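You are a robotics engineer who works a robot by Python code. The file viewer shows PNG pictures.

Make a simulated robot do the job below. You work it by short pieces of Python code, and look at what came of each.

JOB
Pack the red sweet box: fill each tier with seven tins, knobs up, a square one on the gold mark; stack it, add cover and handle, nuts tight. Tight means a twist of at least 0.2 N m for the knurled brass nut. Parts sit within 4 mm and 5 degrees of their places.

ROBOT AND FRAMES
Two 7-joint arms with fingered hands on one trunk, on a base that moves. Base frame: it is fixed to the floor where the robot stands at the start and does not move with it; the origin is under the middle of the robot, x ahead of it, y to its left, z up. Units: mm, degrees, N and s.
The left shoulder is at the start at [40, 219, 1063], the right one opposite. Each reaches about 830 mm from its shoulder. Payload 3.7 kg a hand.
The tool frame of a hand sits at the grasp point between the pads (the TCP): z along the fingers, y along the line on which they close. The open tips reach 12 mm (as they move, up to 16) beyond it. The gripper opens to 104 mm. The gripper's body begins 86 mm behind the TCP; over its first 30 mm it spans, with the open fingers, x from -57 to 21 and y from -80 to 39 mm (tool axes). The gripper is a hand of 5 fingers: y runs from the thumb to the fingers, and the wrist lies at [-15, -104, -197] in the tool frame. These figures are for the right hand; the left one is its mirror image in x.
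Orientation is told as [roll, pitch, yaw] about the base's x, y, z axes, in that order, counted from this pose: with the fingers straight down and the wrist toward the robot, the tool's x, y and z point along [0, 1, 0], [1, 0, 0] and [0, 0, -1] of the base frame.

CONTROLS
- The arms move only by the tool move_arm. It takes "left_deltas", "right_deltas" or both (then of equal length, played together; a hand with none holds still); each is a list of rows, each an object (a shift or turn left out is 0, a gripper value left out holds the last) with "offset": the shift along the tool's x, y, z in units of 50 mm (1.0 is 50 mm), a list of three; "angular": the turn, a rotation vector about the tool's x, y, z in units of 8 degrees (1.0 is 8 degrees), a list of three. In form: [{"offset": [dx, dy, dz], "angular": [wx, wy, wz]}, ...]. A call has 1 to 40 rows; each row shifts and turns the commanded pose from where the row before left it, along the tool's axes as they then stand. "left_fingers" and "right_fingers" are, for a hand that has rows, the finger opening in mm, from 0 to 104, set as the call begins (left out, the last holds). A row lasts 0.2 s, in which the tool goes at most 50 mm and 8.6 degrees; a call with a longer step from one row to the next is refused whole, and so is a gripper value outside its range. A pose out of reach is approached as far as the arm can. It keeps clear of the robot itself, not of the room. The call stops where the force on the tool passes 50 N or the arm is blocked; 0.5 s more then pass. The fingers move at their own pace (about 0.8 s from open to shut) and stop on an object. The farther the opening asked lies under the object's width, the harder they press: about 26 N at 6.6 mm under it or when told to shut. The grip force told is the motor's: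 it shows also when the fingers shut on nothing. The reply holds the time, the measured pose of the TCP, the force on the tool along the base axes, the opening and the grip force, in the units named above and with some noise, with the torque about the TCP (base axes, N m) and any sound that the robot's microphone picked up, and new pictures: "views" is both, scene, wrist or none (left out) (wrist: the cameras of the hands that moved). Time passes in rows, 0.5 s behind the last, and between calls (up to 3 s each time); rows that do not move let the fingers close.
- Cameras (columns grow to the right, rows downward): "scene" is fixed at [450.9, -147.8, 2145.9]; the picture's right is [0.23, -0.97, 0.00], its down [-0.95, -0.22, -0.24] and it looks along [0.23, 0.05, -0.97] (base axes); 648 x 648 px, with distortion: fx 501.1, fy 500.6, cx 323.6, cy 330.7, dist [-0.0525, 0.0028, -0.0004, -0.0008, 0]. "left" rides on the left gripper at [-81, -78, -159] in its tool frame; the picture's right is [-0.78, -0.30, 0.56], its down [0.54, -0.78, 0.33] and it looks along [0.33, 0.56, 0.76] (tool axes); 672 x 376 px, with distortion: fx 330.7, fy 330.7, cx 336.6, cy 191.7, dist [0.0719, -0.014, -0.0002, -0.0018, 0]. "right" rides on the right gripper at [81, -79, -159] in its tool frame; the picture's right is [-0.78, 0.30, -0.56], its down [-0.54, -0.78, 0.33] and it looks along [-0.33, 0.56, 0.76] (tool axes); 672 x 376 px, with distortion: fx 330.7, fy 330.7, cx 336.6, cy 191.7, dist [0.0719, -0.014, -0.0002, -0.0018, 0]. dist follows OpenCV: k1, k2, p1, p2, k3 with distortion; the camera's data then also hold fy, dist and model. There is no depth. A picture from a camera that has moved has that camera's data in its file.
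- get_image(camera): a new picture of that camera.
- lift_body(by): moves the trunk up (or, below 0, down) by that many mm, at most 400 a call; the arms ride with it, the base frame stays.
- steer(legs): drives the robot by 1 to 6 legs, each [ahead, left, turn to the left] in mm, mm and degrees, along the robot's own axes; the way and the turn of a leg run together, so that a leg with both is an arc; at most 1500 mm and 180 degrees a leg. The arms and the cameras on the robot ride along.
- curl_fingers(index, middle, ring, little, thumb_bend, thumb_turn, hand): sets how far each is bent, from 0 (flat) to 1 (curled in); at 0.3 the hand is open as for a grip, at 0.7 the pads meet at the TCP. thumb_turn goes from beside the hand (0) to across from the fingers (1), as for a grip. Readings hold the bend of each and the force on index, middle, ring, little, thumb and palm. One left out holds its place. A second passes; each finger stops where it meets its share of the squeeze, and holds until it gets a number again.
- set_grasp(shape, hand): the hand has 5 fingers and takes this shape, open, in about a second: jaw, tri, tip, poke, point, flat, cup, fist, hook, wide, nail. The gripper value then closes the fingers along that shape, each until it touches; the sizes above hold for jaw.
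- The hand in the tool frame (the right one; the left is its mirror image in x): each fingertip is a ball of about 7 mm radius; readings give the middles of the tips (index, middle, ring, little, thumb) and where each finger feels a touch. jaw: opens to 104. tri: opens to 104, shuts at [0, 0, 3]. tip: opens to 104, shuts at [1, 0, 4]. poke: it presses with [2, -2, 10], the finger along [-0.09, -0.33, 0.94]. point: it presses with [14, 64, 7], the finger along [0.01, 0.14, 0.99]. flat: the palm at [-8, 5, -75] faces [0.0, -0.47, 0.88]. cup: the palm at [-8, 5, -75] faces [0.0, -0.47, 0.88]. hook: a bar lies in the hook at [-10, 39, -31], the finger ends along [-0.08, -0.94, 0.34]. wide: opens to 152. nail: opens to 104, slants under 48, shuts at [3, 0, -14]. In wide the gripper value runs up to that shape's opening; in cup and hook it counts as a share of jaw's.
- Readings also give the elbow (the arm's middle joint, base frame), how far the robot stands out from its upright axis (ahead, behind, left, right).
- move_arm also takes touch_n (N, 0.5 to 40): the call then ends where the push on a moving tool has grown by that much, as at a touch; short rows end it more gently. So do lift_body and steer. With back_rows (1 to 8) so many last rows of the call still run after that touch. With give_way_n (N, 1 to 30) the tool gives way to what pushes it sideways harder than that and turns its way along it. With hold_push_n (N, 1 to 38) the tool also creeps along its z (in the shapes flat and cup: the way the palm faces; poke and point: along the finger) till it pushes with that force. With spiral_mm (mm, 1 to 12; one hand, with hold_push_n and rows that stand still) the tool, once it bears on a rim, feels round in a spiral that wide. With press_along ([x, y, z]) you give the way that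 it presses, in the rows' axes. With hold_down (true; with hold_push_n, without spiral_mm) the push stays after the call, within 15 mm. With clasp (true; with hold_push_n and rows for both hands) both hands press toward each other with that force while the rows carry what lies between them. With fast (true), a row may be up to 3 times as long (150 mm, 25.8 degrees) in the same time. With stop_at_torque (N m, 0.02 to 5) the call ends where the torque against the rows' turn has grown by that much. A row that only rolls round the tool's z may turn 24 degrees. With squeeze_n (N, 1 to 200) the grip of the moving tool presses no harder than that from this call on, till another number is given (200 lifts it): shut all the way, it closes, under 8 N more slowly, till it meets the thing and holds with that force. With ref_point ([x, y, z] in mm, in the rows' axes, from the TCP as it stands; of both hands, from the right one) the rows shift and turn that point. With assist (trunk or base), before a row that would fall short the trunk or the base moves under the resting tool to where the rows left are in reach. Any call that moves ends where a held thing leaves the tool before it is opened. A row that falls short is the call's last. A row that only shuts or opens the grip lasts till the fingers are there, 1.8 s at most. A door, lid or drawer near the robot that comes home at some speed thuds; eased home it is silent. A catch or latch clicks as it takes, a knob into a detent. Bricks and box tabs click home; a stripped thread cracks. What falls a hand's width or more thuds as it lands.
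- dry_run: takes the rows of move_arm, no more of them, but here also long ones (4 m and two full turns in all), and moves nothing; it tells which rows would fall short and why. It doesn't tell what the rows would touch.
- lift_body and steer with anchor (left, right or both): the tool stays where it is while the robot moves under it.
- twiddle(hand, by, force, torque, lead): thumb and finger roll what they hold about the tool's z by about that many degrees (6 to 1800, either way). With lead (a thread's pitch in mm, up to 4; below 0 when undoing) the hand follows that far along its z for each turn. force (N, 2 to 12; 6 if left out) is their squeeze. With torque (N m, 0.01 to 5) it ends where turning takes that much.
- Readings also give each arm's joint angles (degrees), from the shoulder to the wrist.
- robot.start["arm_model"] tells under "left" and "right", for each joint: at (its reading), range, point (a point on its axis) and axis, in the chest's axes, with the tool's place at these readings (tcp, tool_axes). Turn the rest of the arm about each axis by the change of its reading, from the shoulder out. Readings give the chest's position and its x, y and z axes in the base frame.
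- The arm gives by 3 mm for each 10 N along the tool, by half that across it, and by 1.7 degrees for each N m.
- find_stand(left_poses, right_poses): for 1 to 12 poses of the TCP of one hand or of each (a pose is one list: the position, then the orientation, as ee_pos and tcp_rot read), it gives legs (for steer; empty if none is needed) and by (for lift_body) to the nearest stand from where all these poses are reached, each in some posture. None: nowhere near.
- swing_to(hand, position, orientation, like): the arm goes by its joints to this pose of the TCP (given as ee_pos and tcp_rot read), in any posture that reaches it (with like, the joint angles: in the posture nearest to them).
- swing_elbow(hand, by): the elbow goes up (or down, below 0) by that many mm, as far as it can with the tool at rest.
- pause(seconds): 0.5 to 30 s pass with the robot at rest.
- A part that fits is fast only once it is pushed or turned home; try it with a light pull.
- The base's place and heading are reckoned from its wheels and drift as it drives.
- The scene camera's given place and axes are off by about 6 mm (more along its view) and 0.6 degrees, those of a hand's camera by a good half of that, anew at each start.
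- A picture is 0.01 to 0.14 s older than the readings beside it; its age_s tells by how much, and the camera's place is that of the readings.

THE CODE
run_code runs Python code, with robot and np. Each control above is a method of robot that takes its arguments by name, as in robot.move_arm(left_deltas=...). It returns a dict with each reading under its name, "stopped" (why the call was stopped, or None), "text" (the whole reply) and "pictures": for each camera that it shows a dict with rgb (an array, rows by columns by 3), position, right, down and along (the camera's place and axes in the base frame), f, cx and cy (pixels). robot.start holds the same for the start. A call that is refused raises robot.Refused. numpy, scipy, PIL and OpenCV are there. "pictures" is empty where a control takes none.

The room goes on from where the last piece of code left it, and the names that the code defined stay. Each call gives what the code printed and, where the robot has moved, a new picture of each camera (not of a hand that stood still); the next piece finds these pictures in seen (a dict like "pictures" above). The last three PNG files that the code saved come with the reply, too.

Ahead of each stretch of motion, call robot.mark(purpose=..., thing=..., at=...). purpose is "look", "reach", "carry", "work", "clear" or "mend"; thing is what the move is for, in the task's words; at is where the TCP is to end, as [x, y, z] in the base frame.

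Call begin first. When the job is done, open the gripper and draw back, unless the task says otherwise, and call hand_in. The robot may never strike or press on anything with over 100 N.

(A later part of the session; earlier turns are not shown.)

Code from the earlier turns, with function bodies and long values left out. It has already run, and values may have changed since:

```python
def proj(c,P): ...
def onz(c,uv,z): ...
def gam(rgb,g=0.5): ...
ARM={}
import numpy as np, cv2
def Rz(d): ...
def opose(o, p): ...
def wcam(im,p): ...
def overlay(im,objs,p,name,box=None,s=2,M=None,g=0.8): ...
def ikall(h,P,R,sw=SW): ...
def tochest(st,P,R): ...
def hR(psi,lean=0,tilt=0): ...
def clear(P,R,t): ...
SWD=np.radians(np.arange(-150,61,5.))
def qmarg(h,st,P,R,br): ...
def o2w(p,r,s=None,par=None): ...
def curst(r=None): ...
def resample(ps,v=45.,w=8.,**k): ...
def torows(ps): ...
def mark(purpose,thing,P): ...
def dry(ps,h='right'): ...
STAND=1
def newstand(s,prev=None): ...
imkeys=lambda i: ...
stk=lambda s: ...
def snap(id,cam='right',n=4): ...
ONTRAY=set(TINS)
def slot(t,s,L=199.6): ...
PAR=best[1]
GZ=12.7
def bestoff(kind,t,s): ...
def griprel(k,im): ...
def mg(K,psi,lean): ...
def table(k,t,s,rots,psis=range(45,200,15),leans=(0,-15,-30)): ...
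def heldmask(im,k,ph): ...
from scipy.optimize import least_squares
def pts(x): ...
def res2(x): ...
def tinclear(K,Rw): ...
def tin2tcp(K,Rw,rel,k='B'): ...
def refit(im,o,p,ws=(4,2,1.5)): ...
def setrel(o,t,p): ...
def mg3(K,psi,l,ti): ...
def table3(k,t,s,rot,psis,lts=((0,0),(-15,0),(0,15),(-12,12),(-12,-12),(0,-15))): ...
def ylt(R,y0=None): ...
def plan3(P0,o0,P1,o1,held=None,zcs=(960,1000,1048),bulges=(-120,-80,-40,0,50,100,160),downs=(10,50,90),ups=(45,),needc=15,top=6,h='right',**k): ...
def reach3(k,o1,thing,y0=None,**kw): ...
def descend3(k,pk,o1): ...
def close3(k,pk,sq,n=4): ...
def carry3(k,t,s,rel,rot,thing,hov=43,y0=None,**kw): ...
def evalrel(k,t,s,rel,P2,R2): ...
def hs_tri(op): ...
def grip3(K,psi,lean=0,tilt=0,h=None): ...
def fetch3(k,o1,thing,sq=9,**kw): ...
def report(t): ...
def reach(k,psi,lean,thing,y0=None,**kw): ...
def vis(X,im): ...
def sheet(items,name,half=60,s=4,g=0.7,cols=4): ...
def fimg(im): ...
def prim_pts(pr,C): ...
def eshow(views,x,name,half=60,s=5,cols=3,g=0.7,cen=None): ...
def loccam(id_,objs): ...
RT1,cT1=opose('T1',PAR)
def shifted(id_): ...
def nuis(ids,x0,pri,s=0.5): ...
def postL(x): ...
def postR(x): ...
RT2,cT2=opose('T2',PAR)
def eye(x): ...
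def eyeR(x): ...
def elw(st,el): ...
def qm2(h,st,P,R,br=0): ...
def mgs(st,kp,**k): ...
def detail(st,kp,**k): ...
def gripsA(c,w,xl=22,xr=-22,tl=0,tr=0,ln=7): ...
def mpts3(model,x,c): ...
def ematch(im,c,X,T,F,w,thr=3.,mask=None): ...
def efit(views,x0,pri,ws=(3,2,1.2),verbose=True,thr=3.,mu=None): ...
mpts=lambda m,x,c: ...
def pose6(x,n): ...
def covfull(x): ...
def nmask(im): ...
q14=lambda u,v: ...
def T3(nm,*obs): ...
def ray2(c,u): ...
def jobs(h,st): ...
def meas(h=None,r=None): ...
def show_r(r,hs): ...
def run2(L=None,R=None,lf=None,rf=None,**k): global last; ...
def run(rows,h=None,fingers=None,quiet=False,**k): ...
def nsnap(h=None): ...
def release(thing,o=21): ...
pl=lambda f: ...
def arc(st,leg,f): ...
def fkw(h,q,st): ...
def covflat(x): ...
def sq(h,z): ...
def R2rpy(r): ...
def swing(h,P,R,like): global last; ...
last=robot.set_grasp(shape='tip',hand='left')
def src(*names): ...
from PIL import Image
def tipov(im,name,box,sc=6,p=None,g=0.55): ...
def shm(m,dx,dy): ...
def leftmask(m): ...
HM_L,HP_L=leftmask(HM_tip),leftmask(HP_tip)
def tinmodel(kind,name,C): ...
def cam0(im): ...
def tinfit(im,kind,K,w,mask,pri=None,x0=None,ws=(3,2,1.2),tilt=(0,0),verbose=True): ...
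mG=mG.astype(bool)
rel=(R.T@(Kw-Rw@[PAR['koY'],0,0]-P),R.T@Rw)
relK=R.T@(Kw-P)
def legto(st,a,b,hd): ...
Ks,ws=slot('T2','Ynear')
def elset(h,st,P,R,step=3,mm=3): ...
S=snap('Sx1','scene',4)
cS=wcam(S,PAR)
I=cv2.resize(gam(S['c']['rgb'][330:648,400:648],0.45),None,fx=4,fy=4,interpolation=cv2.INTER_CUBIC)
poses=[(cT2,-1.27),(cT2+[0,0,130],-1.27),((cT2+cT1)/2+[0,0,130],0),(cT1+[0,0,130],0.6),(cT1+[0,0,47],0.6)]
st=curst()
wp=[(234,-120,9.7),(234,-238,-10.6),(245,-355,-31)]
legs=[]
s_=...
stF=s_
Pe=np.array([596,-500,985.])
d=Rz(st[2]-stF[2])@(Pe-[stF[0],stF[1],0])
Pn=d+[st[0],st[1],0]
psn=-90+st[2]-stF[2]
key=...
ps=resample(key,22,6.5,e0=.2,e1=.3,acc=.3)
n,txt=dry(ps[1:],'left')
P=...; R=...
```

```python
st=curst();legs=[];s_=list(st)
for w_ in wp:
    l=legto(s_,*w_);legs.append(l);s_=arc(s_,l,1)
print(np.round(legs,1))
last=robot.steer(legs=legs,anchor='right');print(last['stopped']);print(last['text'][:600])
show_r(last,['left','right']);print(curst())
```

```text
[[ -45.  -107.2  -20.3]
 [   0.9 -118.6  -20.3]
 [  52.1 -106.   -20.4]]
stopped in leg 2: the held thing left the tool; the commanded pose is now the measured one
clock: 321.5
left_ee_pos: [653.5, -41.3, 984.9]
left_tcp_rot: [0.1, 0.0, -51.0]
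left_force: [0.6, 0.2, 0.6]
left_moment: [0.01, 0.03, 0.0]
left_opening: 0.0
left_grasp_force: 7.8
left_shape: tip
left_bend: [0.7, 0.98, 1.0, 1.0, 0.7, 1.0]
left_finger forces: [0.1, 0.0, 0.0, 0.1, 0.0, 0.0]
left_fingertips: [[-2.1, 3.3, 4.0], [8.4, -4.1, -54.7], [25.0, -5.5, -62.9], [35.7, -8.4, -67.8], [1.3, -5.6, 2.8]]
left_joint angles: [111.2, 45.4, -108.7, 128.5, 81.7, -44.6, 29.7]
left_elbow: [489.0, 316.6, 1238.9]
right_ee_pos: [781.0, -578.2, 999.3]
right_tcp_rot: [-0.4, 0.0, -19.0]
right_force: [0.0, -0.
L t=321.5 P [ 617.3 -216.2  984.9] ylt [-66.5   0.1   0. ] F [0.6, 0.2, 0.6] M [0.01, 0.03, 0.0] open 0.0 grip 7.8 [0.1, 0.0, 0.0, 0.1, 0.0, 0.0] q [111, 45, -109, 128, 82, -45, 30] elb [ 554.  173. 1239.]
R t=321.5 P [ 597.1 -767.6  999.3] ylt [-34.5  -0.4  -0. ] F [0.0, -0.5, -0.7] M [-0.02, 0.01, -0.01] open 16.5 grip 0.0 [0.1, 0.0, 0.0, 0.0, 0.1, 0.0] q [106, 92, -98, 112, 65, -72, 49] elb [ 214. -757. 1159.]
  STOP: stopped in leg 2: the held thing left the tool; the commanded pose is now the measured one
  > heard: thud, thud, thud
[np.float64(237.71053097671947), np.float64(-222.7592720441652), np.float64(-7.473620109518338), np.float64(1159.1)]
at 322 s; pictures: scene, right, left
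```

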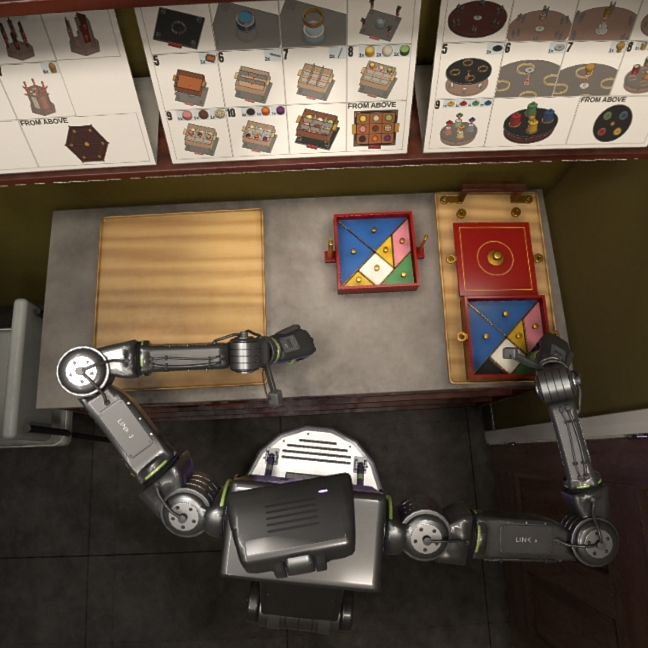

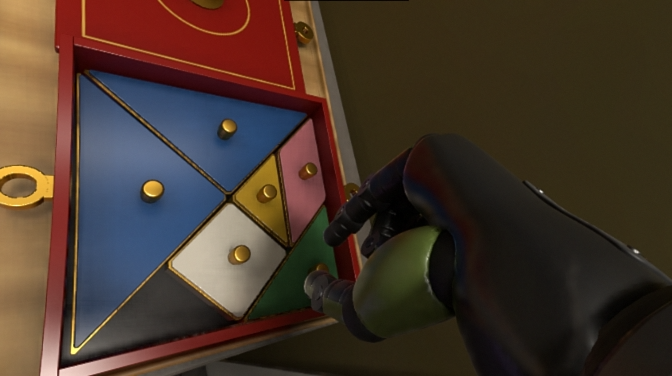

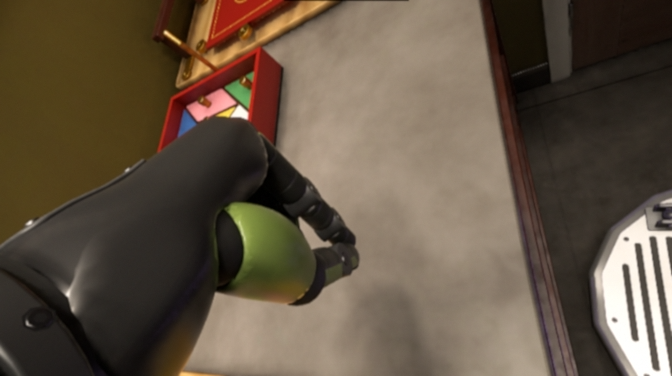

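```python
print(last['text'][600:])
S=snap('Sx2','scene',6)
Image.fromarray(gam(S['c']['rgb'][270:470,130:400],0.55)).resize((1350,1000),Image.BICUBIC).save('a.png')
im=nsnap();Image.fromarray(gam(im['c']['rgb'],0.5)).resize((1344,752),Image.BICUBIC).save('b.png')
```

```text
5, -0.7]
right_moment: [-0.02, 0.01, -0.01]
right_opening: 16.5
right_grasp_force: 0.0
right_shape: tip
right_bend: [0.62, 0.93, 0.95, 0.96, 0.63, 1.0]
right_finger forces: [0.1, 0.0, 0.0, 0.0, 0.1, 0.0]
right_fingertips: [[-0.4, 16.4, 4.1], [-9.9, -4.0, -46.5], [-25.2, -6.3, -55.3], [-35.8, -7.7, -62.8], [0.1, -15.7, 2.3]]
right_joint angles: [106.3, 92.3, -98.5, 111.6, 64.7, -72.3, 48.9]
right_elbow: [408.7, -670.3, 1158.9]
trunk travel left (down, up): [-397.0, 74.0]
robot x, y, heading: [290.9, -143.6, 8.0]
stands out: [471.0, 346.0, 500.0, 599.0]
chest position: [289.4, -148.8, 1159.1]
chest axes: [[0.9903, 0.1388, -0.0012], [-0.1388, 0.9903, 0.0016], [0.0015, -0.0014, 1.0]]
heard: thud, thud, thud
stopped in leg 2: the held thing left the tool; the commanded pose is now the measured one
at 322 s; pictures: a.png, b.png
```

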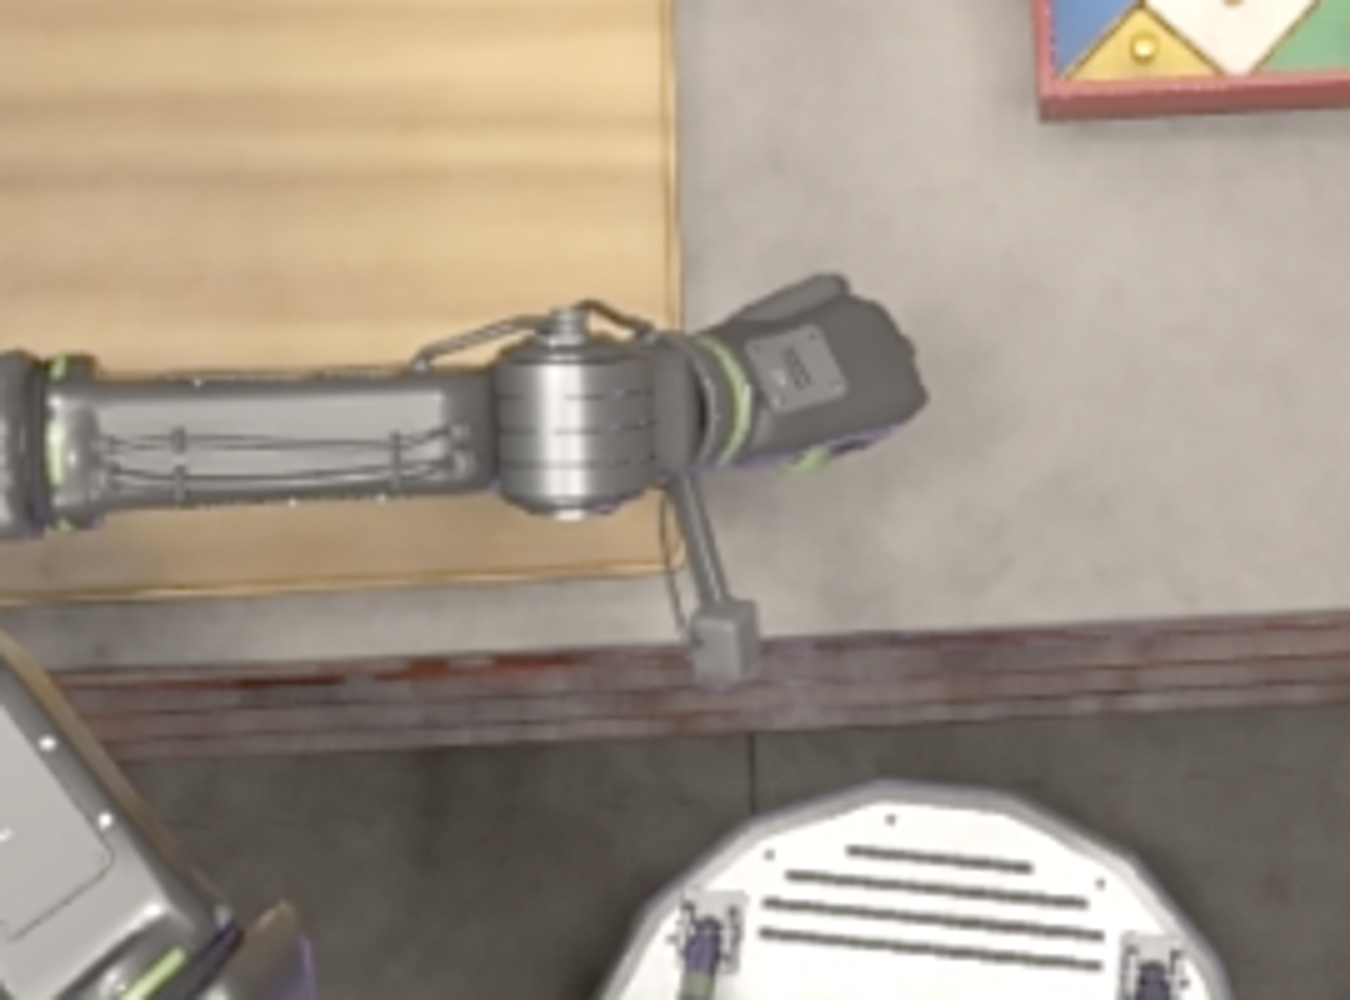

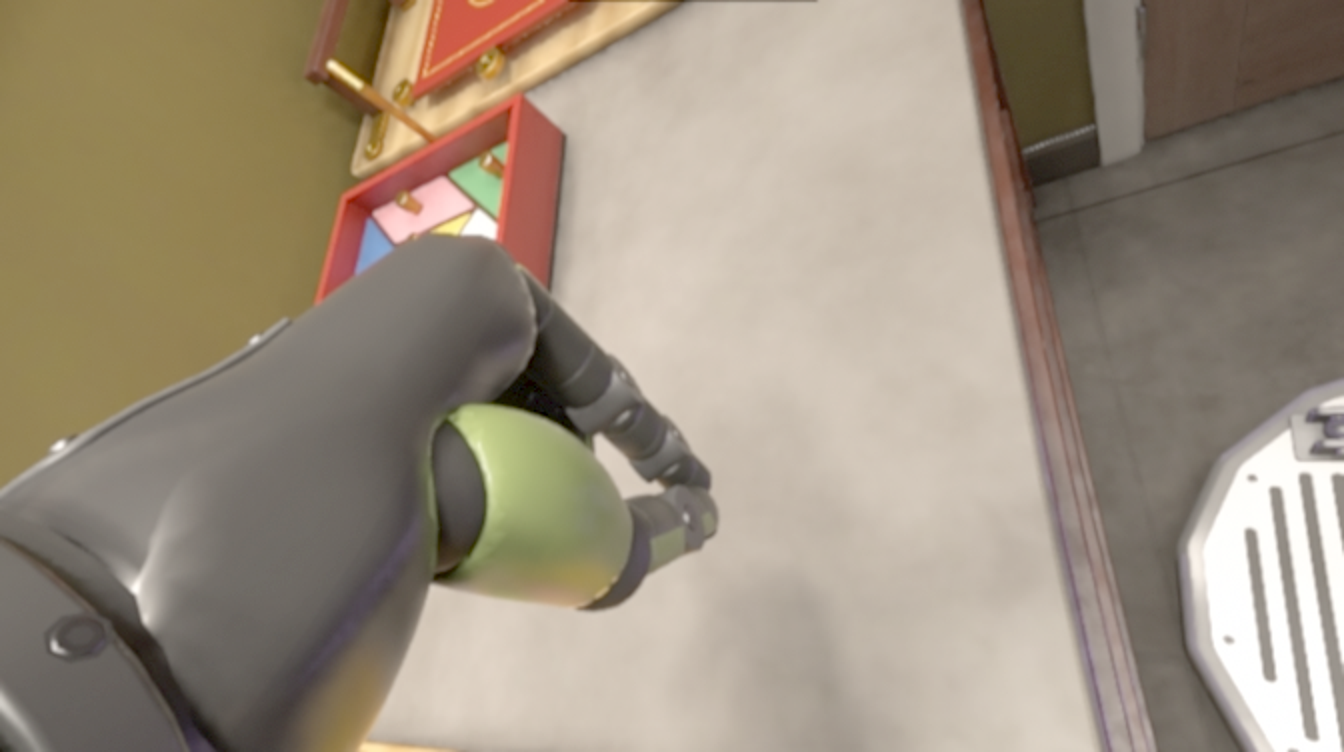

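```python
cS=wcam(S,PAR);cL=cam0(im)
I=cv2.resize(gam(S['c']['rgb'][290:420,60:340],0.7),None,fx=5,fy=5,interpolation=cv2.INTER_CUBIC)
for a in(550,600,650,700):
    uv=proj(cS,np.array([[a,b,868] for b in np.linspace(-300,350,21)],float));cv2.polylines(I,[((uv+.5-[60,290])*5).astype(np.int32)],False,(0,255,255),1,cv2.LINE_AA)
for b in(-200,-100,0,100,200):
    uv=proj(cS,np.array([[a,b,868] for a in np.linspace(520,720,5)],float));cv2.polylines(I,[((uv+.5-[60,290])*5).astype(np.int32)],False,(0,255,255),1,cv2.LINE_AA);cv2.putText(I,str(b),tuple(((uv[0]-[60,290])*5).astype(int)),0,.6,(0,255,255))
X=onz(cL,np.array([[u,374.] for u in range(190,600,40)]),868);uv=proj(cS,X);cv2.polylines(I,[((uv+.5-[60,290])*5).astype(np.int32)],False,(255,0,255),2,cv2.LINE_AA)
Image.fromarray(I).save('a.png')
Image.fromarray(gam(S['c']['rgb'][380:648,0:648],0.4)).resize((1944,804),Image.BICUBIC).save('b.png')
```

```text
at 322 s; pictures: a.png, b.png
```

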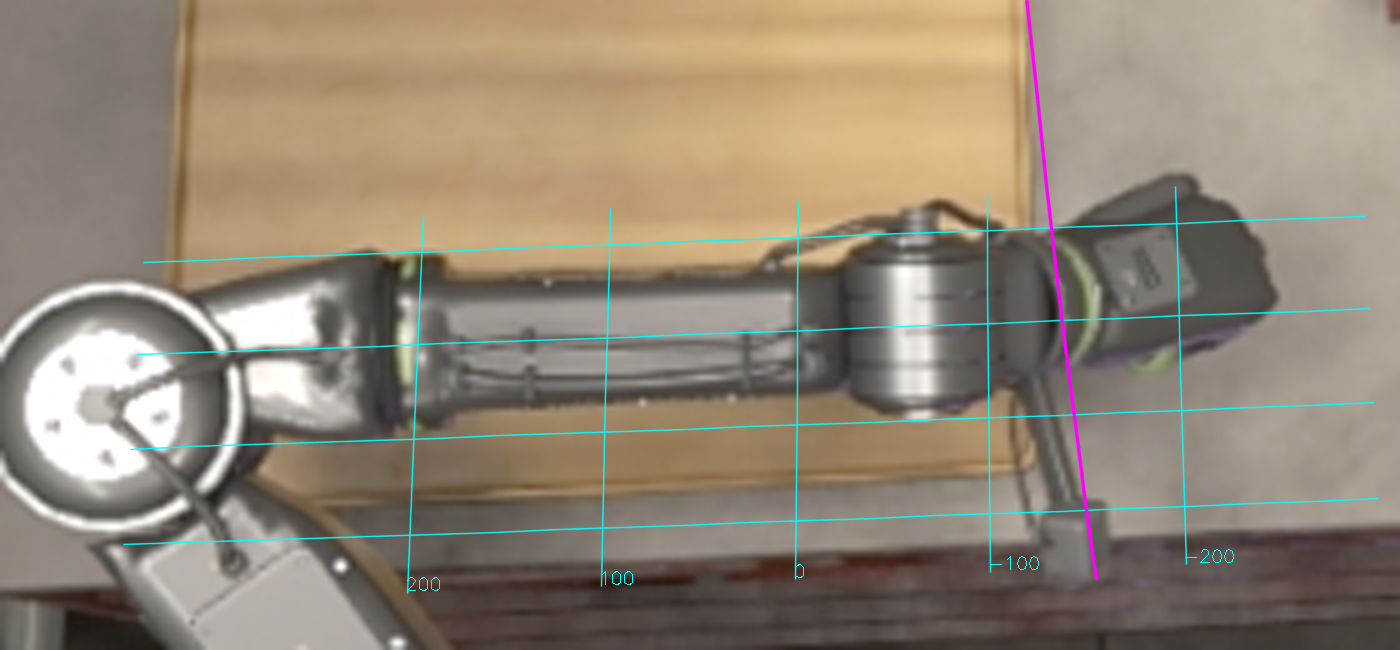

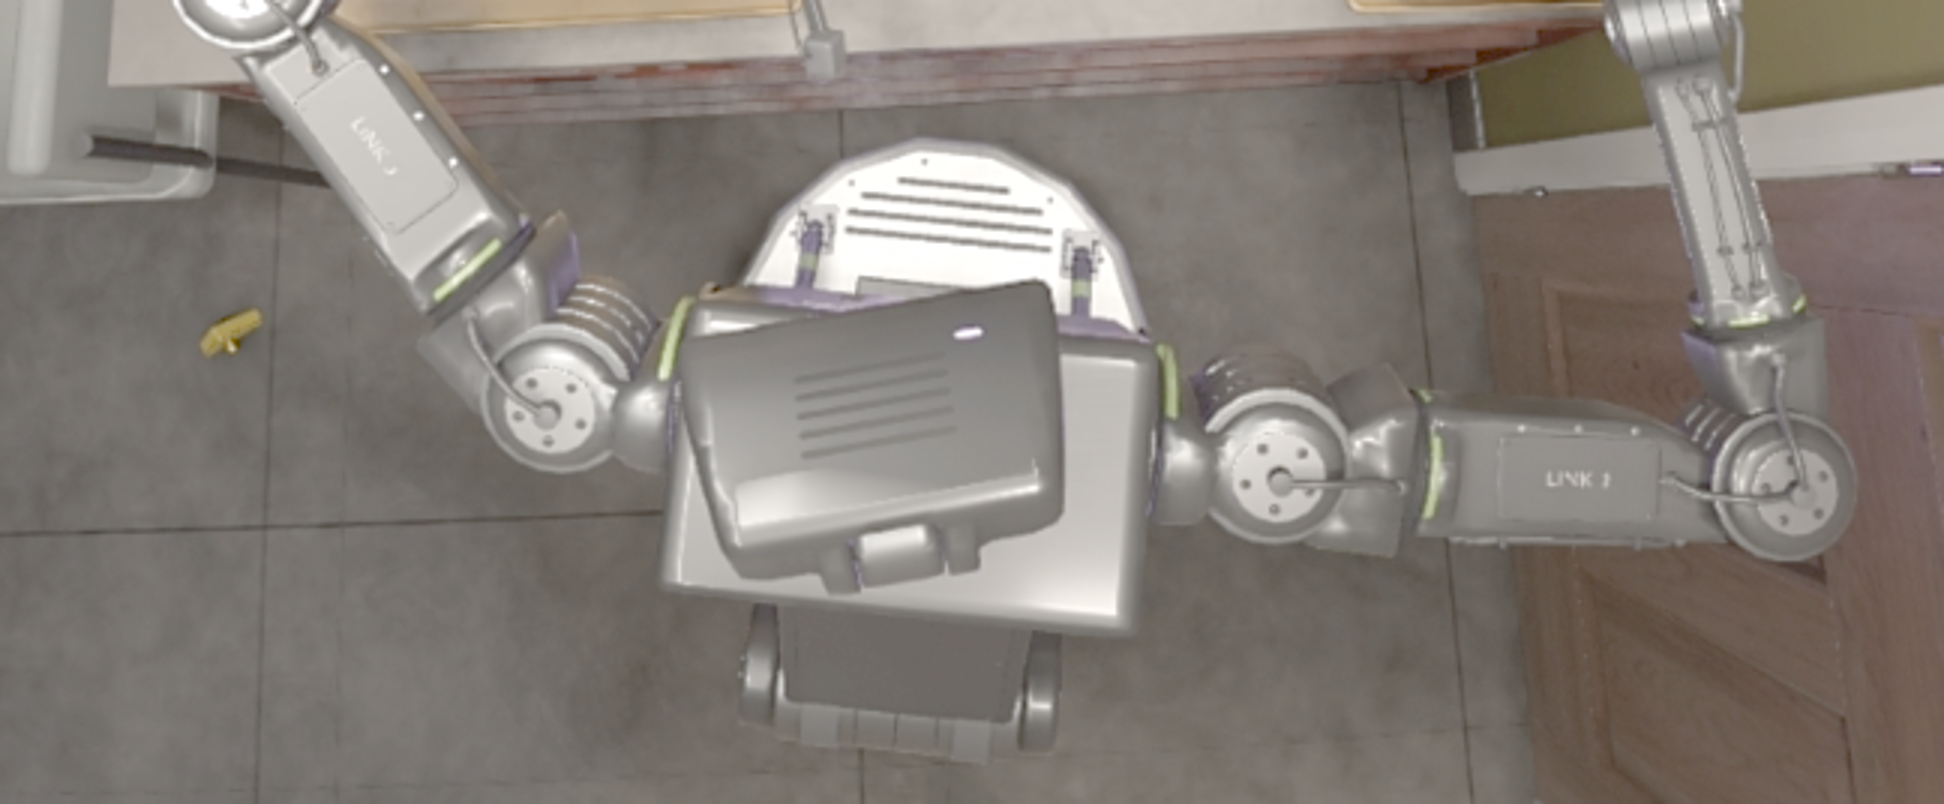

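```python
S=snap('Sx3','scene',12);cS=wcam(S,PAR)
Image.fromarray(gam(S['c']['rgb'][470:510,55:100],0.6)).resize((1080,960),Image.BICUBIC).save('a.png')
print(onz(cS,np.array([[77,491.],[68,497],[86,485]]),10))
Image.fromarray(gam(S['c']['rgb'][280:648,0:260],0.45)).resize((910,1288),Image.BICUBIC).save('b.png')
print(cS['position'])
```

```text
[[270.2 762.6  10. ]
 [247.  799.2  10. ]
 [293.4 725.8  10. ]]
[ 392.4 -259.7 2156.6]
at 322 s; pictures: a.png, b.png
```

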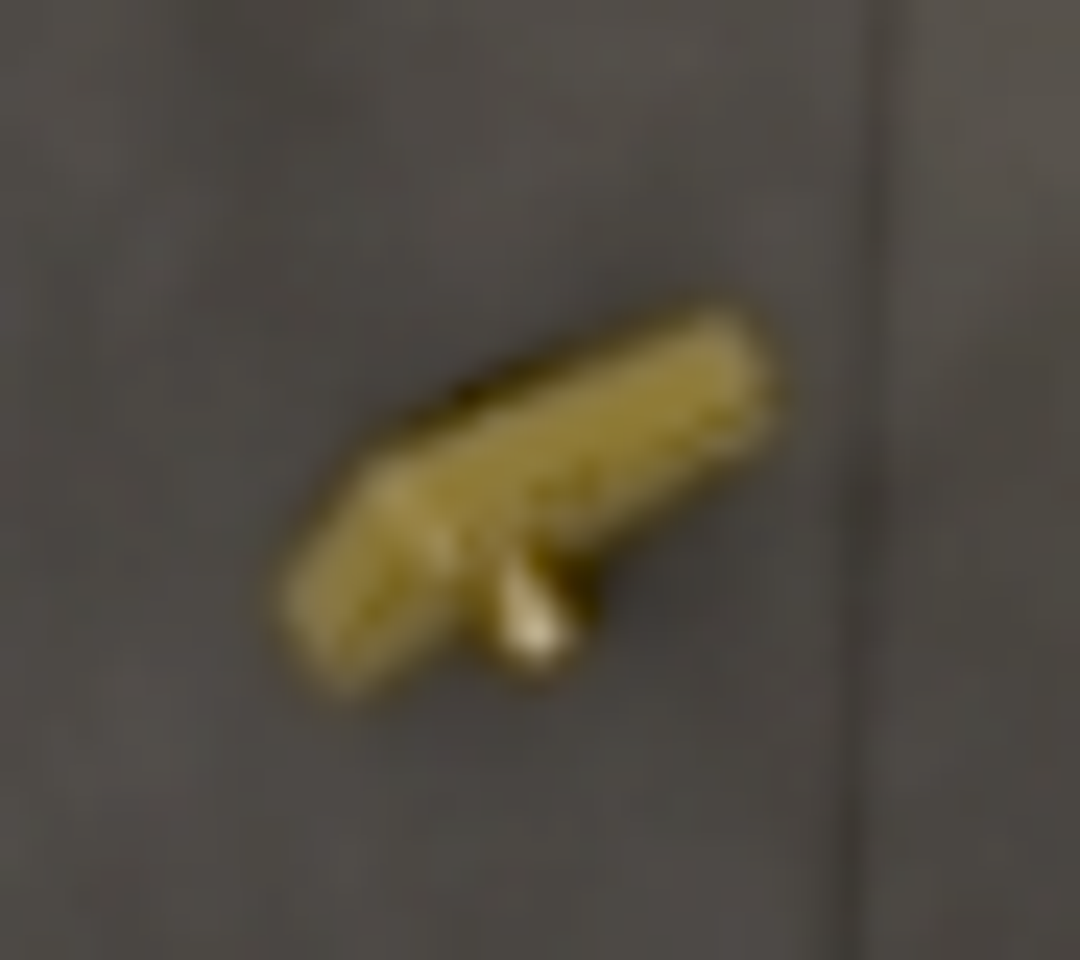

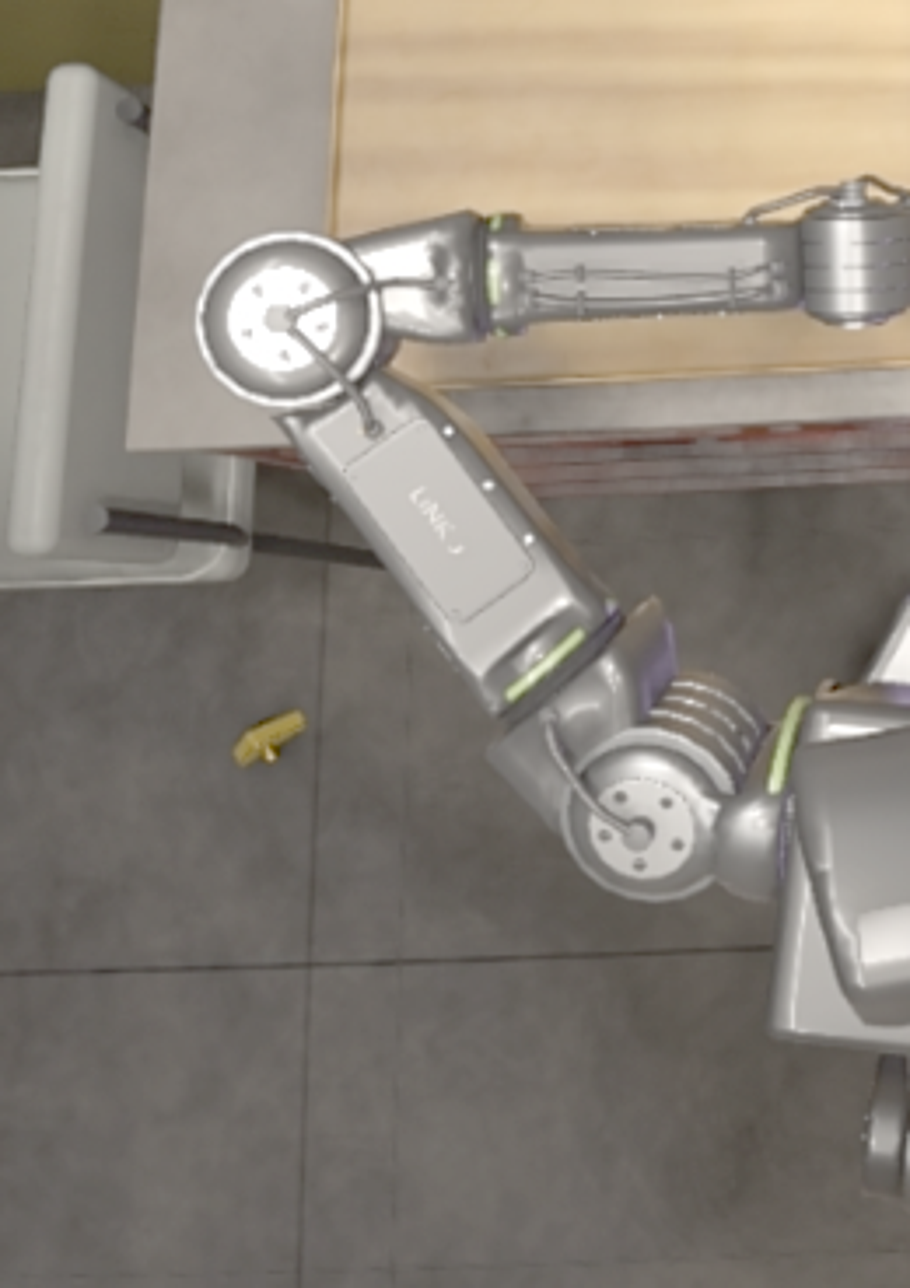

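```python
print('leg foot',onz(cS,np.array([[119,441.5]]),0),onz(cS,np.array([[119,441.5]]),80))
F=onz(cS,np.array([[119,441.5]]),40)[0]
for z in(300,500,600,700,800,900,1000): print(z,proj(cS,np.array([[F[0],F[1],z]])).round(1),onz(cS,np.array([[70,444.],[12,437],[20,300]]),z)[:,:2].round().tolist())
# tin pose from its corners
U=np.array([[55,470]])+np.array([[720,310],[770,420],[285,600],[345,700],[385,470],[450,560],[540,660]])/24-0.5
print(onz(cS,U[:4],2).round(),onz(cS,U[4:6],44).round(),onz(cS,U[6:],20).round())
zlow=curst()[3]-397
for st_ in([68,523,-31,zlow+3],[90,500,-31,zlow+3],[60,540,-31,zlow+3],[110,490,-31,zlow+3]):
    print(st_,[(psi,round(qm2('left',st_,np.array([295,780,32.]),hR(psi))[0])) for psi in(-75,-60,-45,-30,0,30)])
    for psi in(-60,-45,-30):
        p,r=tochest(st_,np.array([295,780,32.]),hR(psi));q,el,d=ikall('left',p,r,-SWD)
        if q is not None:
            rg=ARM['left']['rng'];m=np.minimum(q[:,0]-rg[:,0],rg[:,1]-q[:,0]).min(1);i=m.argmax();print('   ',psi,round(d),round(m[i]),q[i,0].round(),elw(st_,el)[i].round())
        else: print('   ',psi,round(d))
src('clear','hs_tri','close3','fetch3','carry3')
```

```text
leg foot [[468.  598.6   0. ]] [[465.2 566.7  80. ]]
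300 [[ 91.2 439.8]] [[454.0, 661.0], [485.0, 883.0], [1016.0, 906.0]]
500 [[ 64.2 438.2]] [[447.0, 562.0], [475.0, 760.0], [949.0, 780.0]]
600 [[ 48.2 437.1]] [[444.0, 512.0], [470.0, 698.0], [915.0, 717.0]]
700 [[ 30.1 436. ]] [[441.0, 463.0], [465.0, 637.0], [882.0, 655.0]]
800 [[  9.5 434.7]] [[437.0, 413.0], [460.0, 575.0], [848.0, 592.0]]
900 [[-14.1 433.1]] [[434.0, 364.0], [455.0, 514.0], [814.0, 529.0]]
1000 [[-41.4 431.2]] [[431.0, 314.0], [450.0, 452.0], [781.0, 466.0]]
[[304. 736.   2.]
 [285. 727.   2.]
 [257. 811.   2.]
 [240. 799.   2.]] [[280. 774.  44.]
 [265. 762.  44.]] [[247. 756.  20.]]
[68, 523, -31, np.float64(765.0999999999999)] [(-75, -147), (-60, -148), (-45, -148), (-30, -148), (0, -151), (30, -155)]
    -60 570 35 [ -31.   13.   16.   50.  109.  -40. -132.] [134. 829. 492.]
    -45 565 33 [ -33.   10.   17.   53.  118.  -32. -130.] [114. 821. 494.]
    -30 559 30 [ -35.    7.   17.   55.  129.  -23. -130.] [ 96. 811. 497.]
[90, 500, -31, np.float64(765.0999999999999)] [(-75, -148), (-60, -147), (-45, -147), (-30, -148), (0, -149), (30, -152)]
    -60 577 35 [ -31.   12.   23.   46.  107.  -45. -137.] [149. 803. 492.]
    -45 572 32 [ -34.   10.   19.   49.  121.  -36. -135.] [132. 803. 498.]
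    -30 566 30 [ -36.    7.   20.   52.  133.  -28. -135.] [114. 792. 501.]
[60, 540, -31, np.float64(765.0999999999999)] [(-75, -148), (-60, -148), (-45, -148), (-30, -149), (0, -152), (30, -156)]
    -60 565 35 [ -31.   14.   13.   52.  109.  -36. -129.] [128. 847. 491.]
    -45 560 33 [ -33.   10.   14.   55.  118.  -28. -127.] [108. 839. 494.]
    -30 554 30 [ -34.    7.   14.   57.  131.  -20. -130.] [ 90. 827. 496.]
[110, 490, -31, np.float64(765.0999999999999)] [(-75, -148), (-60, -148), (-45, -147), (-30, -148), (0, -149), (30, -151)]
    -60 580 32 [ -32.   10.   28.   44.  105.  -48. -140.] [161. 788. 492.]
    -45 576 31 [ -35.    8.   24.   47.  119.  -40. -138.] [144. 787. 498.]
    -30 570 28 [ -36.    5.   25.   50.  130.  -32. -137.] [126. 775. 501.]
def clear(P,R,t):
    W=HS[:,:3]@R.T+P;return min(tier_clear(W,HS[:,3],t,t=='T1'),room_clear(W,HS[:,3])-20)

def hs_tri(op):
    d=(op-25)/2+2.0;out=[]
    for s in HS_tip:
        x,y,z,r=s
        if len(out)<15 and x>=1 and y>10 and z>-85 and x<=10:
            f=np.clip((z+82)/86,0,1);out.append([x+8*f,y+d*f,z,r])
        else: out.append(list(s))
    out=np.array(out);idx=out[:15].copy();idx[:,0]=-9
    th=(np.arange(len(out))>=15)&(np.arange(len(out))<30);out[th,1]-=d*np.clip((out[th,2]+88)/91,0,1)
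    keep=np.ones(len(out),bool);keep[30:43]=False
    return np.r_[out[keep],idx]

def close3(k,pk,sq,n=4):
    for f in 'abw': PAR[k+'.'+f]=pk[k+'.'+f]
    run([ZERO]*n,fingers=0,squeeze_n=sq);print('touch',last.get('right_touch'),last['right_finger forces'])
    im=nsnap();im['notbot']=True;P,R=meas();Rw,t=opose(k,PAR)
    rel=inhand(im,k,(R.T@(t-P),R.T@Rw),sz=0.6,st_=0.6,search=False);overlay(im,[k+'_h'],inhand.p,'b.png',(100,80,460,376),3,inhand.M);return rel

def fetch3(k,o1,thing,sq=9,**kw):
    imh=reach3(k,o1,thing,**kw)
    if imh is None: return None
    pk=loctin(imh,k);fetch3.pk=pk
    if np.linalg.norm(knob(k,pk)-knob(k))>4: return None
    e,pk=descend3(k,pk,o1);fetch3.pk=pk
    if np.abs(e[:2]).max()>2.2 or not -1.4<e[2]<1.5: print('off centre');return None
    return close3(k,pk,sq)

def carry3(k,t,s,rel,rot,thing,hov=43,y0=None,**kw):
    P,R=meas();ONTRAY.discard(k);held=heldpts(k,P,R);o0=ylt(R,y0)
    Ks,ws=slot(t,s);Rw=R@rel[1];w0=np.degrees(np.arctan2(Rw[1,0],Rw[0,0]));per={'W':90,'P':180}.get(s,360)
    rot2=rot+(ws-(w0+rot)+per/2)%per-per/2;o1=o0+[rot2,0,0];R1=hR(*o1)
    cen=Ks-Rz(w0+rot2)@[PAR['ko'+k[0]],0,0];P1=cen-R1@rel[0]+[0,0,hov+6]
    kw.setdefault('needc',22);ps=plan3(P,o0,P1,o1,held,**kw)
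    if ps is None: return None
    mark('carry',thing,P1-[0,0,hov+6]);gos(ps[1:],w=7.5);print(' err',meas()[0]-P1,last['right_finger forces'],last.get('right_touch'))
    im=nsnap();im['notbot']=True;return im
at 322 s; pictures: none, as the robot has not moved
```

```python
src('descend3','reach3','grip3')
def mirror(H): H=H.copy();H[:,0]*=-1;return H
Ks,ws=slot('T2','Ynear')
for op in(12,17,20):
    HS=mirror(hs_tri(op));o=[]
    for psi in(-120,-110,-100,-90,-80,-70,-60,-50):
        R=hR(psi);P=Ks+[0,0,GZ]-R@[0,1.4,0];o.append((psi,round(clear(P,R,'T2'),1),round(qm2('left',[245,-355,-31,1200],P,R)[0])))
    print(op,o)
```

```text
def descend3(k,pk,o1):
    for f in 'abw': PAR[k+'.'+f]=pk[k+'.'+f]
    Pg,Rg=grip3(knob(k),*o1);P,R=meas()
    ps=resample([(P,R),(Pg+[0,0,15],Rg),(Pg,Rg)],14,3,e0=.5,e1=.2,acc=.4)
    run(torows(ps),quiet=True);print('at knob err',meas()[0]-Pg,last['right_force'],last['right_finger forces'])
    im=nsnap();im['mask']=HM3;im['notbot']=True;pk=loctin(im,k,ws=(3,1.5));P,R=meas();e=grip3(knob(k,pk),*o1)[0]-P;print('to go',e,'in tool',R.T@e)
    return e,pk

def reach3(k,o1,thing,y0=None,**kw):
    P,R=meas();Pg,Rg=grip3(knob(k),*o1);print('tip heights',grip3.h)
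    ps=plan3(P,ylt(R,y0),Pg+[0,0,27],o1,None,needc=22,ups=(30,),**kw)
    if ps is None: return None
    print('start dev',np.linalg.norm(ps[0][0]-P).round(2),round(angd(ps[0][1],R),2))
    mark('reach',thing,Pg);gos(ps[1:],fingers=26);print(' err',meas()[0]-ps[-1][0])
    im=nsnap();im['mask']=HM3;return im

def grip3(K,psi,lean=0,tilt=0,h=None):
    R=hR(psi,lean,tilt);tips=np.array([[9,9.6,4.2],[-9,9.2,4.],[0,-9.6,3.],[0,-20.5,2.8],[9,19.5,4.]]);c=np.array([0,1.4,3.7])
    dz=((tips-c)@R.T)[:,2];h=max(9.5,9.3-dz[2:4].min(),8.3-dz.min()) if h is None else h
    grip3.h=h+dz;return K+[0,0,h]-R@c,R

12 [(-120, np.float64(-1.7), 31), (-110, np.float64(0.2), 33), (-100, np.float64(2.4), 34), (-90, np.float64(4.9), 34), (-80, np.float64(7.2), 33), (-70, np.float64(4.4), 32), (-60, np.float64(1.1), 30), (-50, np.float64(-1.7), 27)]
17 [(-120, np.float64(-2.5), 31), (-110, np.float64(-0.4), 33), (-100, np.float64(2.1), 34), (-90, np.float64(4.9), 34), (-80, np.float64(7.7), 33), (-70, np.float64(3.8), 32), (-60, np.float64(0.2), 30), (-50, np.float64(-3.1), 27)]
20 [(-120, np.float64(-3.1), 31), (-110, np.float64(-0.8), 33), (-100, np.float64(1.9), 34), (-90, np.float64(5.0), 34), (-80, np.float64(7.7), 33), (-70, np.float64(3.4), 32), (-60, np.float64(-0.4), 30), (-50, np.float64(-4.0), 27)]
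at 322 s; pictures: none, as the robot has not moved
```

```python
st=curst();leg=legto(st,75,520,-31);print(np.round(leg,1))
def ride(X,st,s2): return Rz(s2[2]-st[2])@(X-[st[0],st[1],0])+[s2[0],s2[1],0]
pts={'L':meas('left')[0],'R':meas('right')[0],'eL':o2w(last['left_elbow'],np.eye(3))[0],'eR':o2w(last['right_elbow'],np.eye(3))[0]}
ok=True
for f in np.linspace(0,1,7):
    s2=arc(st,leg,f);print(np.round(s2[:3]),{k_:ride(X,st,s2)[:2].round().tolist() for k_,X in pts.items()});ok&=s2[0]<246
if ok:
    mark('mend','small yellow tin, fallen to the floor',np.array([295,780,33.]))
    last=robot.steer(legs=[leg]);show_r(last,['left','right']);print(curst())
    STAND+=1;newstand(STAND)
```

```text
[-401.2  652.3  -23.5]
[ 238. -223.   -7.] {'L': [617.0, -216.0], 'R': [597.0, -768.0], 'eL': [554.0, 173.0], 'eR': [214.0, -757.0]}
[ 190. -105.  -11.] {'L': [569.0, -124.0], 'R': [511.0, -673.0], 'eL': [532.0, 268.0], 'eR': [129.0, -636.0]}
[150.  17. -15.] {'L': [527.0, -29.0], 'R': [431.0, -572.0], 'eL': [517.0, 365.0], 'eR': [53.0, -510.0]}
[118. 140. -19.] {'L': [491.0, 69.0], 'R': [359.0, -466.0], 'eL': [508.0, 463.0], 'eR': [-14.0, -378.0]}
[ 95. 266. -23.] {'L': [462.0, 169.0], 'R': [294.0, -356.0], 'eL': [507.0, 561.0], 'eR': [-72.0, -242.0]}
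[ 81. 393. -27.] {'L': [440.0, 271.0], 'R': [236.0, -241.0], 'eL': [511.0, 659.0], 'eR': [-121.0, -103.0]}
[ 75. 520. -31.] {'L': [426.0, 375.0], 'R': [187.0, -123.0], 'eL': [523.0, 756.0], 'eR': [-160.0, 40.0]}
L t=326.8 P [424.2 395.3 984.4] ylt [-88.5   0.2   0.1] F [-0.5, -0.3, 0.1] M [0.01, 0.01, -0.01] open 0.0 grip 8.2 [0.1, 0.0, 0.1, 0.0, 0.0, 0.1] q [111, 45, -109, 129, 82, -45, 30] elb [ 514.  781. 1239.]
R t=326.8 P [ 199.1 -108.3  997.7] ylt [-56.5  -0.4   0.2] F [0.1, 0.1, 0.4] M [0.0, -0.01, -0.02] open 16.5 grip 0.1 [0.1, 0.0, 0.0, 0.0, 0.0, 0.1] q [106, 92, -98, 112, 65, -72, 49] elb [-152.   42. 1158.]
[np.float64(72.87435624272545), np.float64(531.7312418120822), np.float64(-29.492608439896493), np.float64(1159.7)]
at 327 s; pictures: scene, right, left
```

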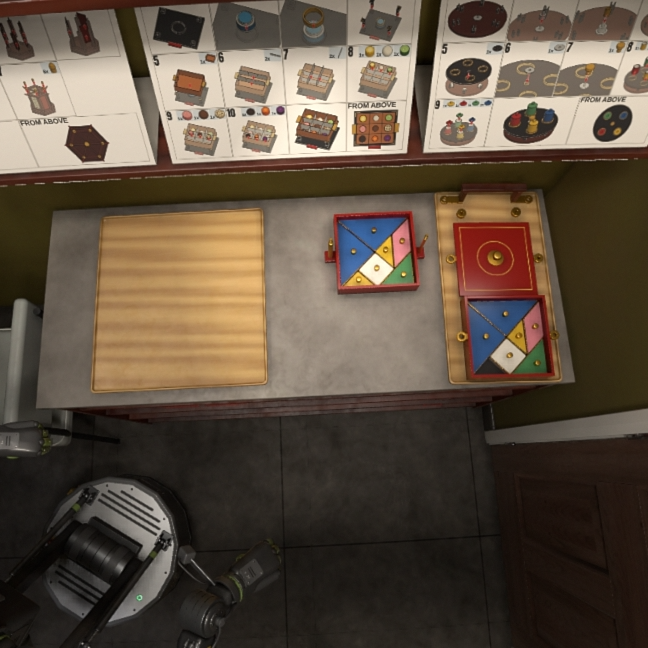

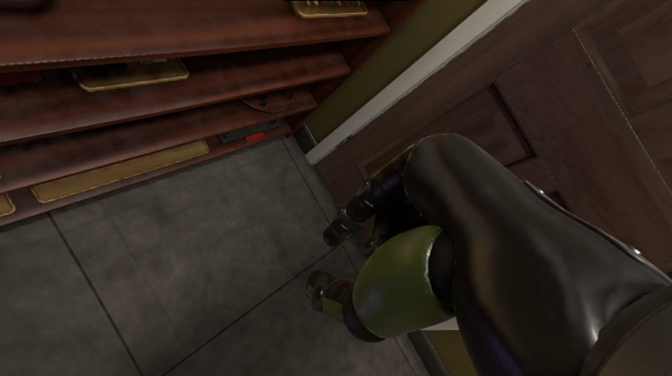

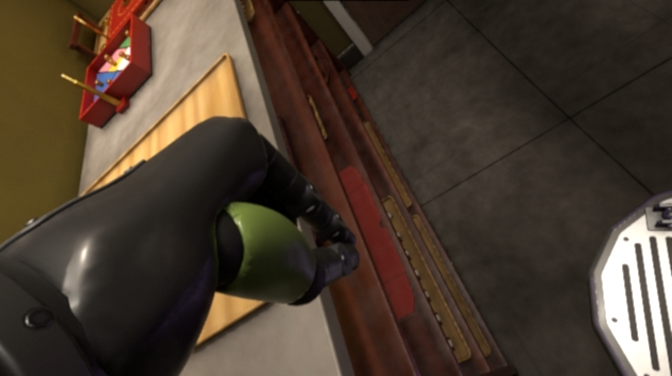

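```python
Sfree=snap('Sfree','scene',12);cS=wcam(Sfree,PAR)
I=cv2.resize(gam(Sfree['c']['rgb'][400:648,0:300],0.45),None,fx=4.5,fy=4.5,interpolation=cv2.INTER_CUBIC);st=curst();a=np.linspace(0,2*np.pi,90)
for z,r,col in((20,265,(0,255,255)),(200,250,(255,0,255))):
    uv=proj(cS,np.c_[st[0]+r*np.cos(a),st[1]+r*np.sin(a),0*a+z]);cv2.polylines(I,[((uv+.5-[0,400])*4.5).astype(np.int32)],False,col,1,cv2.LINE_AA)
Image.fromarray(I).save('a.png')
im=nsnap('left');im['mask']=HM_L
overlay(im,['T1'],PAR,'b.png',(40,0,260,160),5)
print(last['stands out'])
```

```text
[471.0, 346.0, 500.0, 599.0]
at 327 s; pictures: a.png, b.png
```

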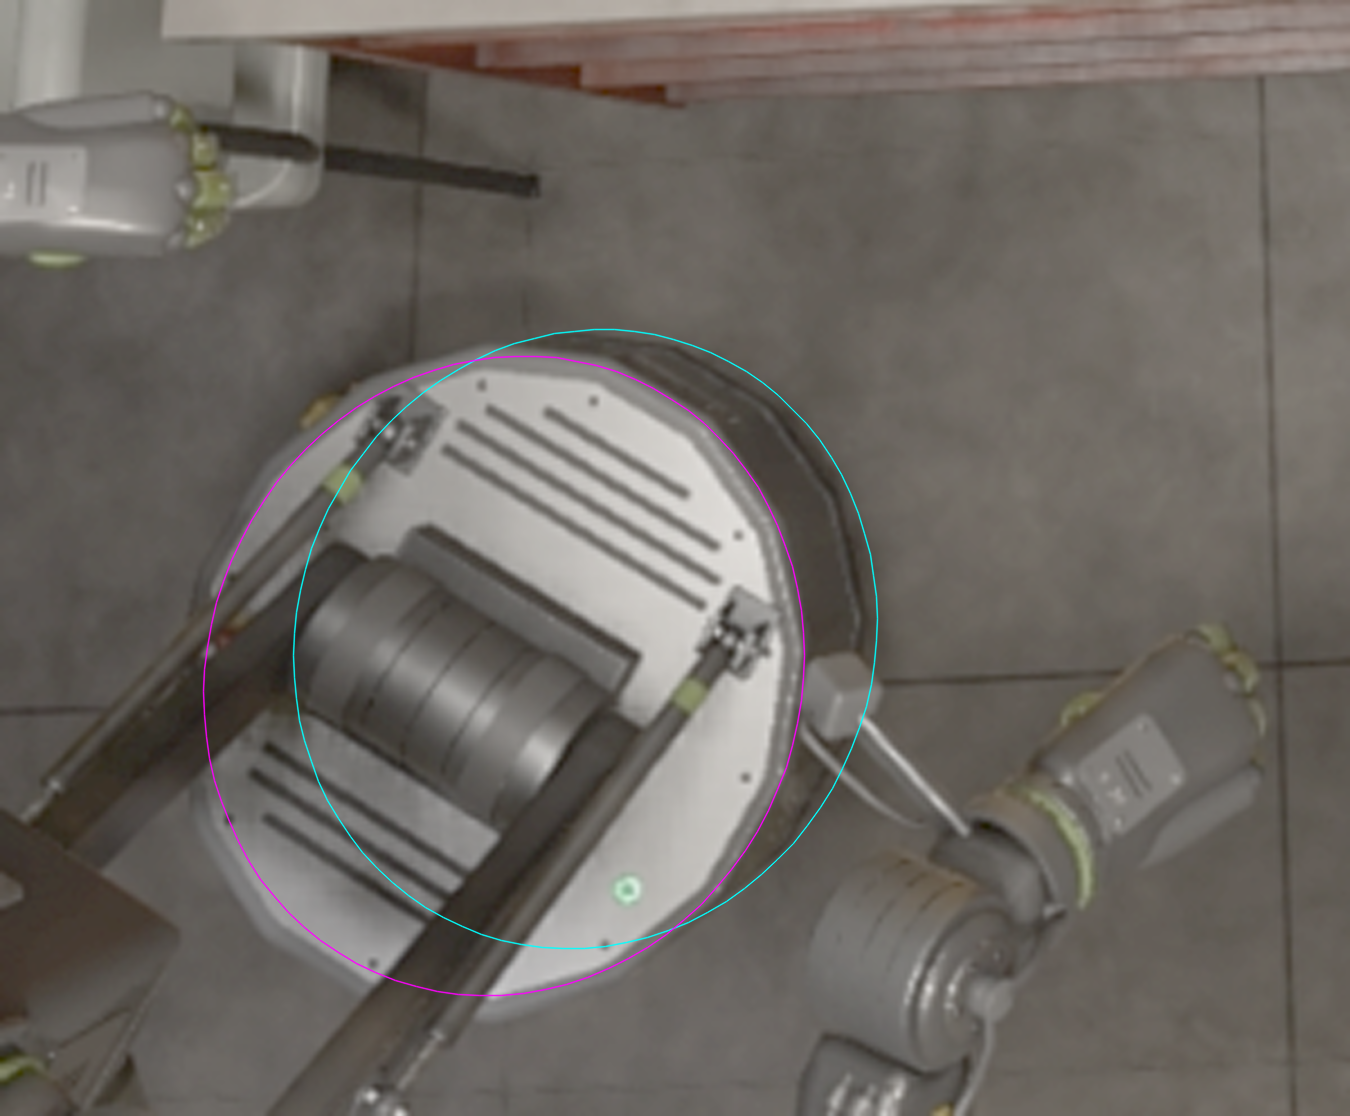

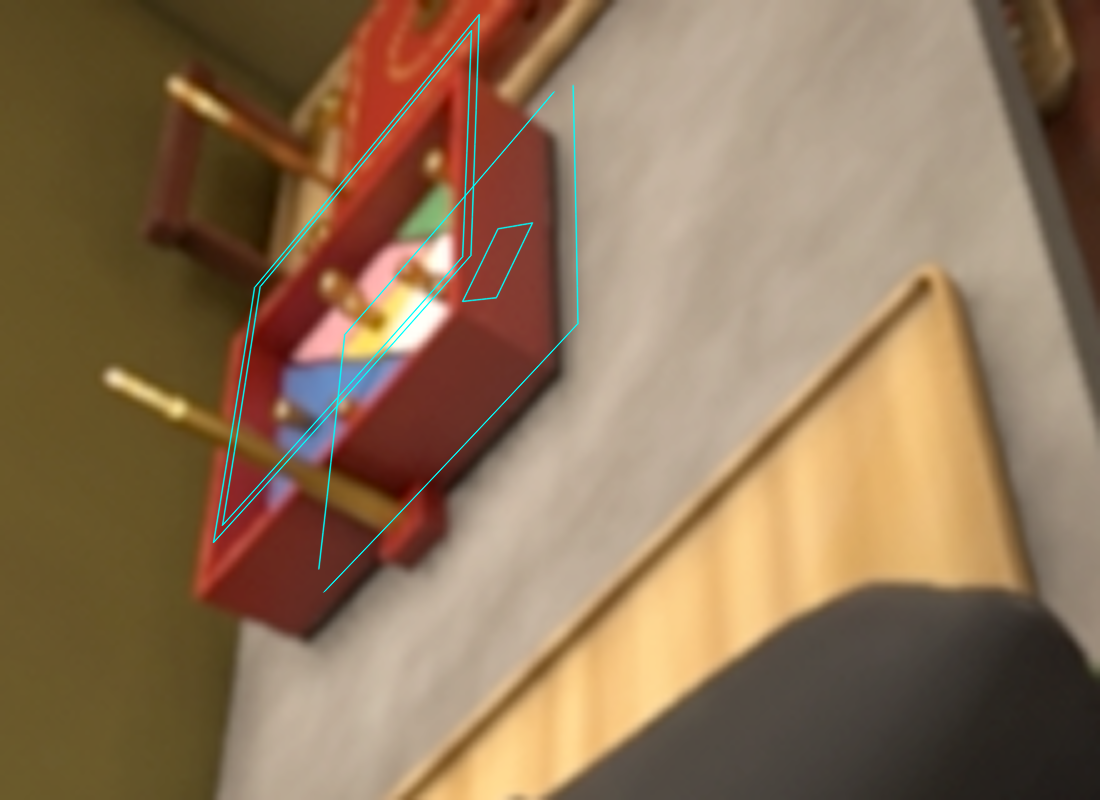

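```python
def standfit(obs,s):
    ks=stk(s);x0=np.array([PAR[k_] for k_ in ks])
    def f(x):
        p=dict(PAR);p.update(zip(ks,x));o=[]
        for im_,X,uv,sg in obs:
            for g_ in imkeys(im_['id']): p[g_]=0.
            o.append((proj(wcam(im_,p),np.array([X],float))[0]-uv)/sg)
        return np.concatenate(o)
    r=least_squares(f,x0+1e-3,diff_step=1e-3,x_scale=[10,10,1]);print(r.x-x0,r.fun.round(1));PAR.update(zip(ks,r.x))
print('stand of picture',im['stand'] if 'stand' in im else list(im),STAND)
Rt,ct=opose('T1',PAR);c_=lambda x,y,z:ct+Rt@[x*107.3,y*107.3,z]
u=lambda x,y:np.array([40+x/5-.5,y/5-.5])
G1=onz(cS,np.array([[1277/4.5-.5,400+664/4.5-.5]]),0)[0];print(G1)
obs=[(im,c_(1,1,0),u(196,596),1),(im,c_(1,1,-47.3),u(308,640),1),(im,c_(-1,1,-47.3),u(560,370),1),(im,c_(1,-1,0),u(235,335),1),(im,c_(-1,1,0),u(457,305),1),(im,G1,np.array([569,119.]),2)]
standfit(obs,STAND);print(curst(),meas('left')[0])
```

```text
stand of picture 2 2
[ 23.4 -88.9   0. ]
[-11.8 -23.4  -0.9] [-0.4 -0.3 -0.3  0.4  0.6  0.  -0.  -0.1 -0.6 -0.2  0.4 -0.2]
[np.float64(74.746499383183), np.float64(520.097209938192), np.float64(-30.428452536819695), np.float64(1159.7)] [423.8 377.9 984.4]
at 327 s; pictures: none, as the robot has not moved
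```

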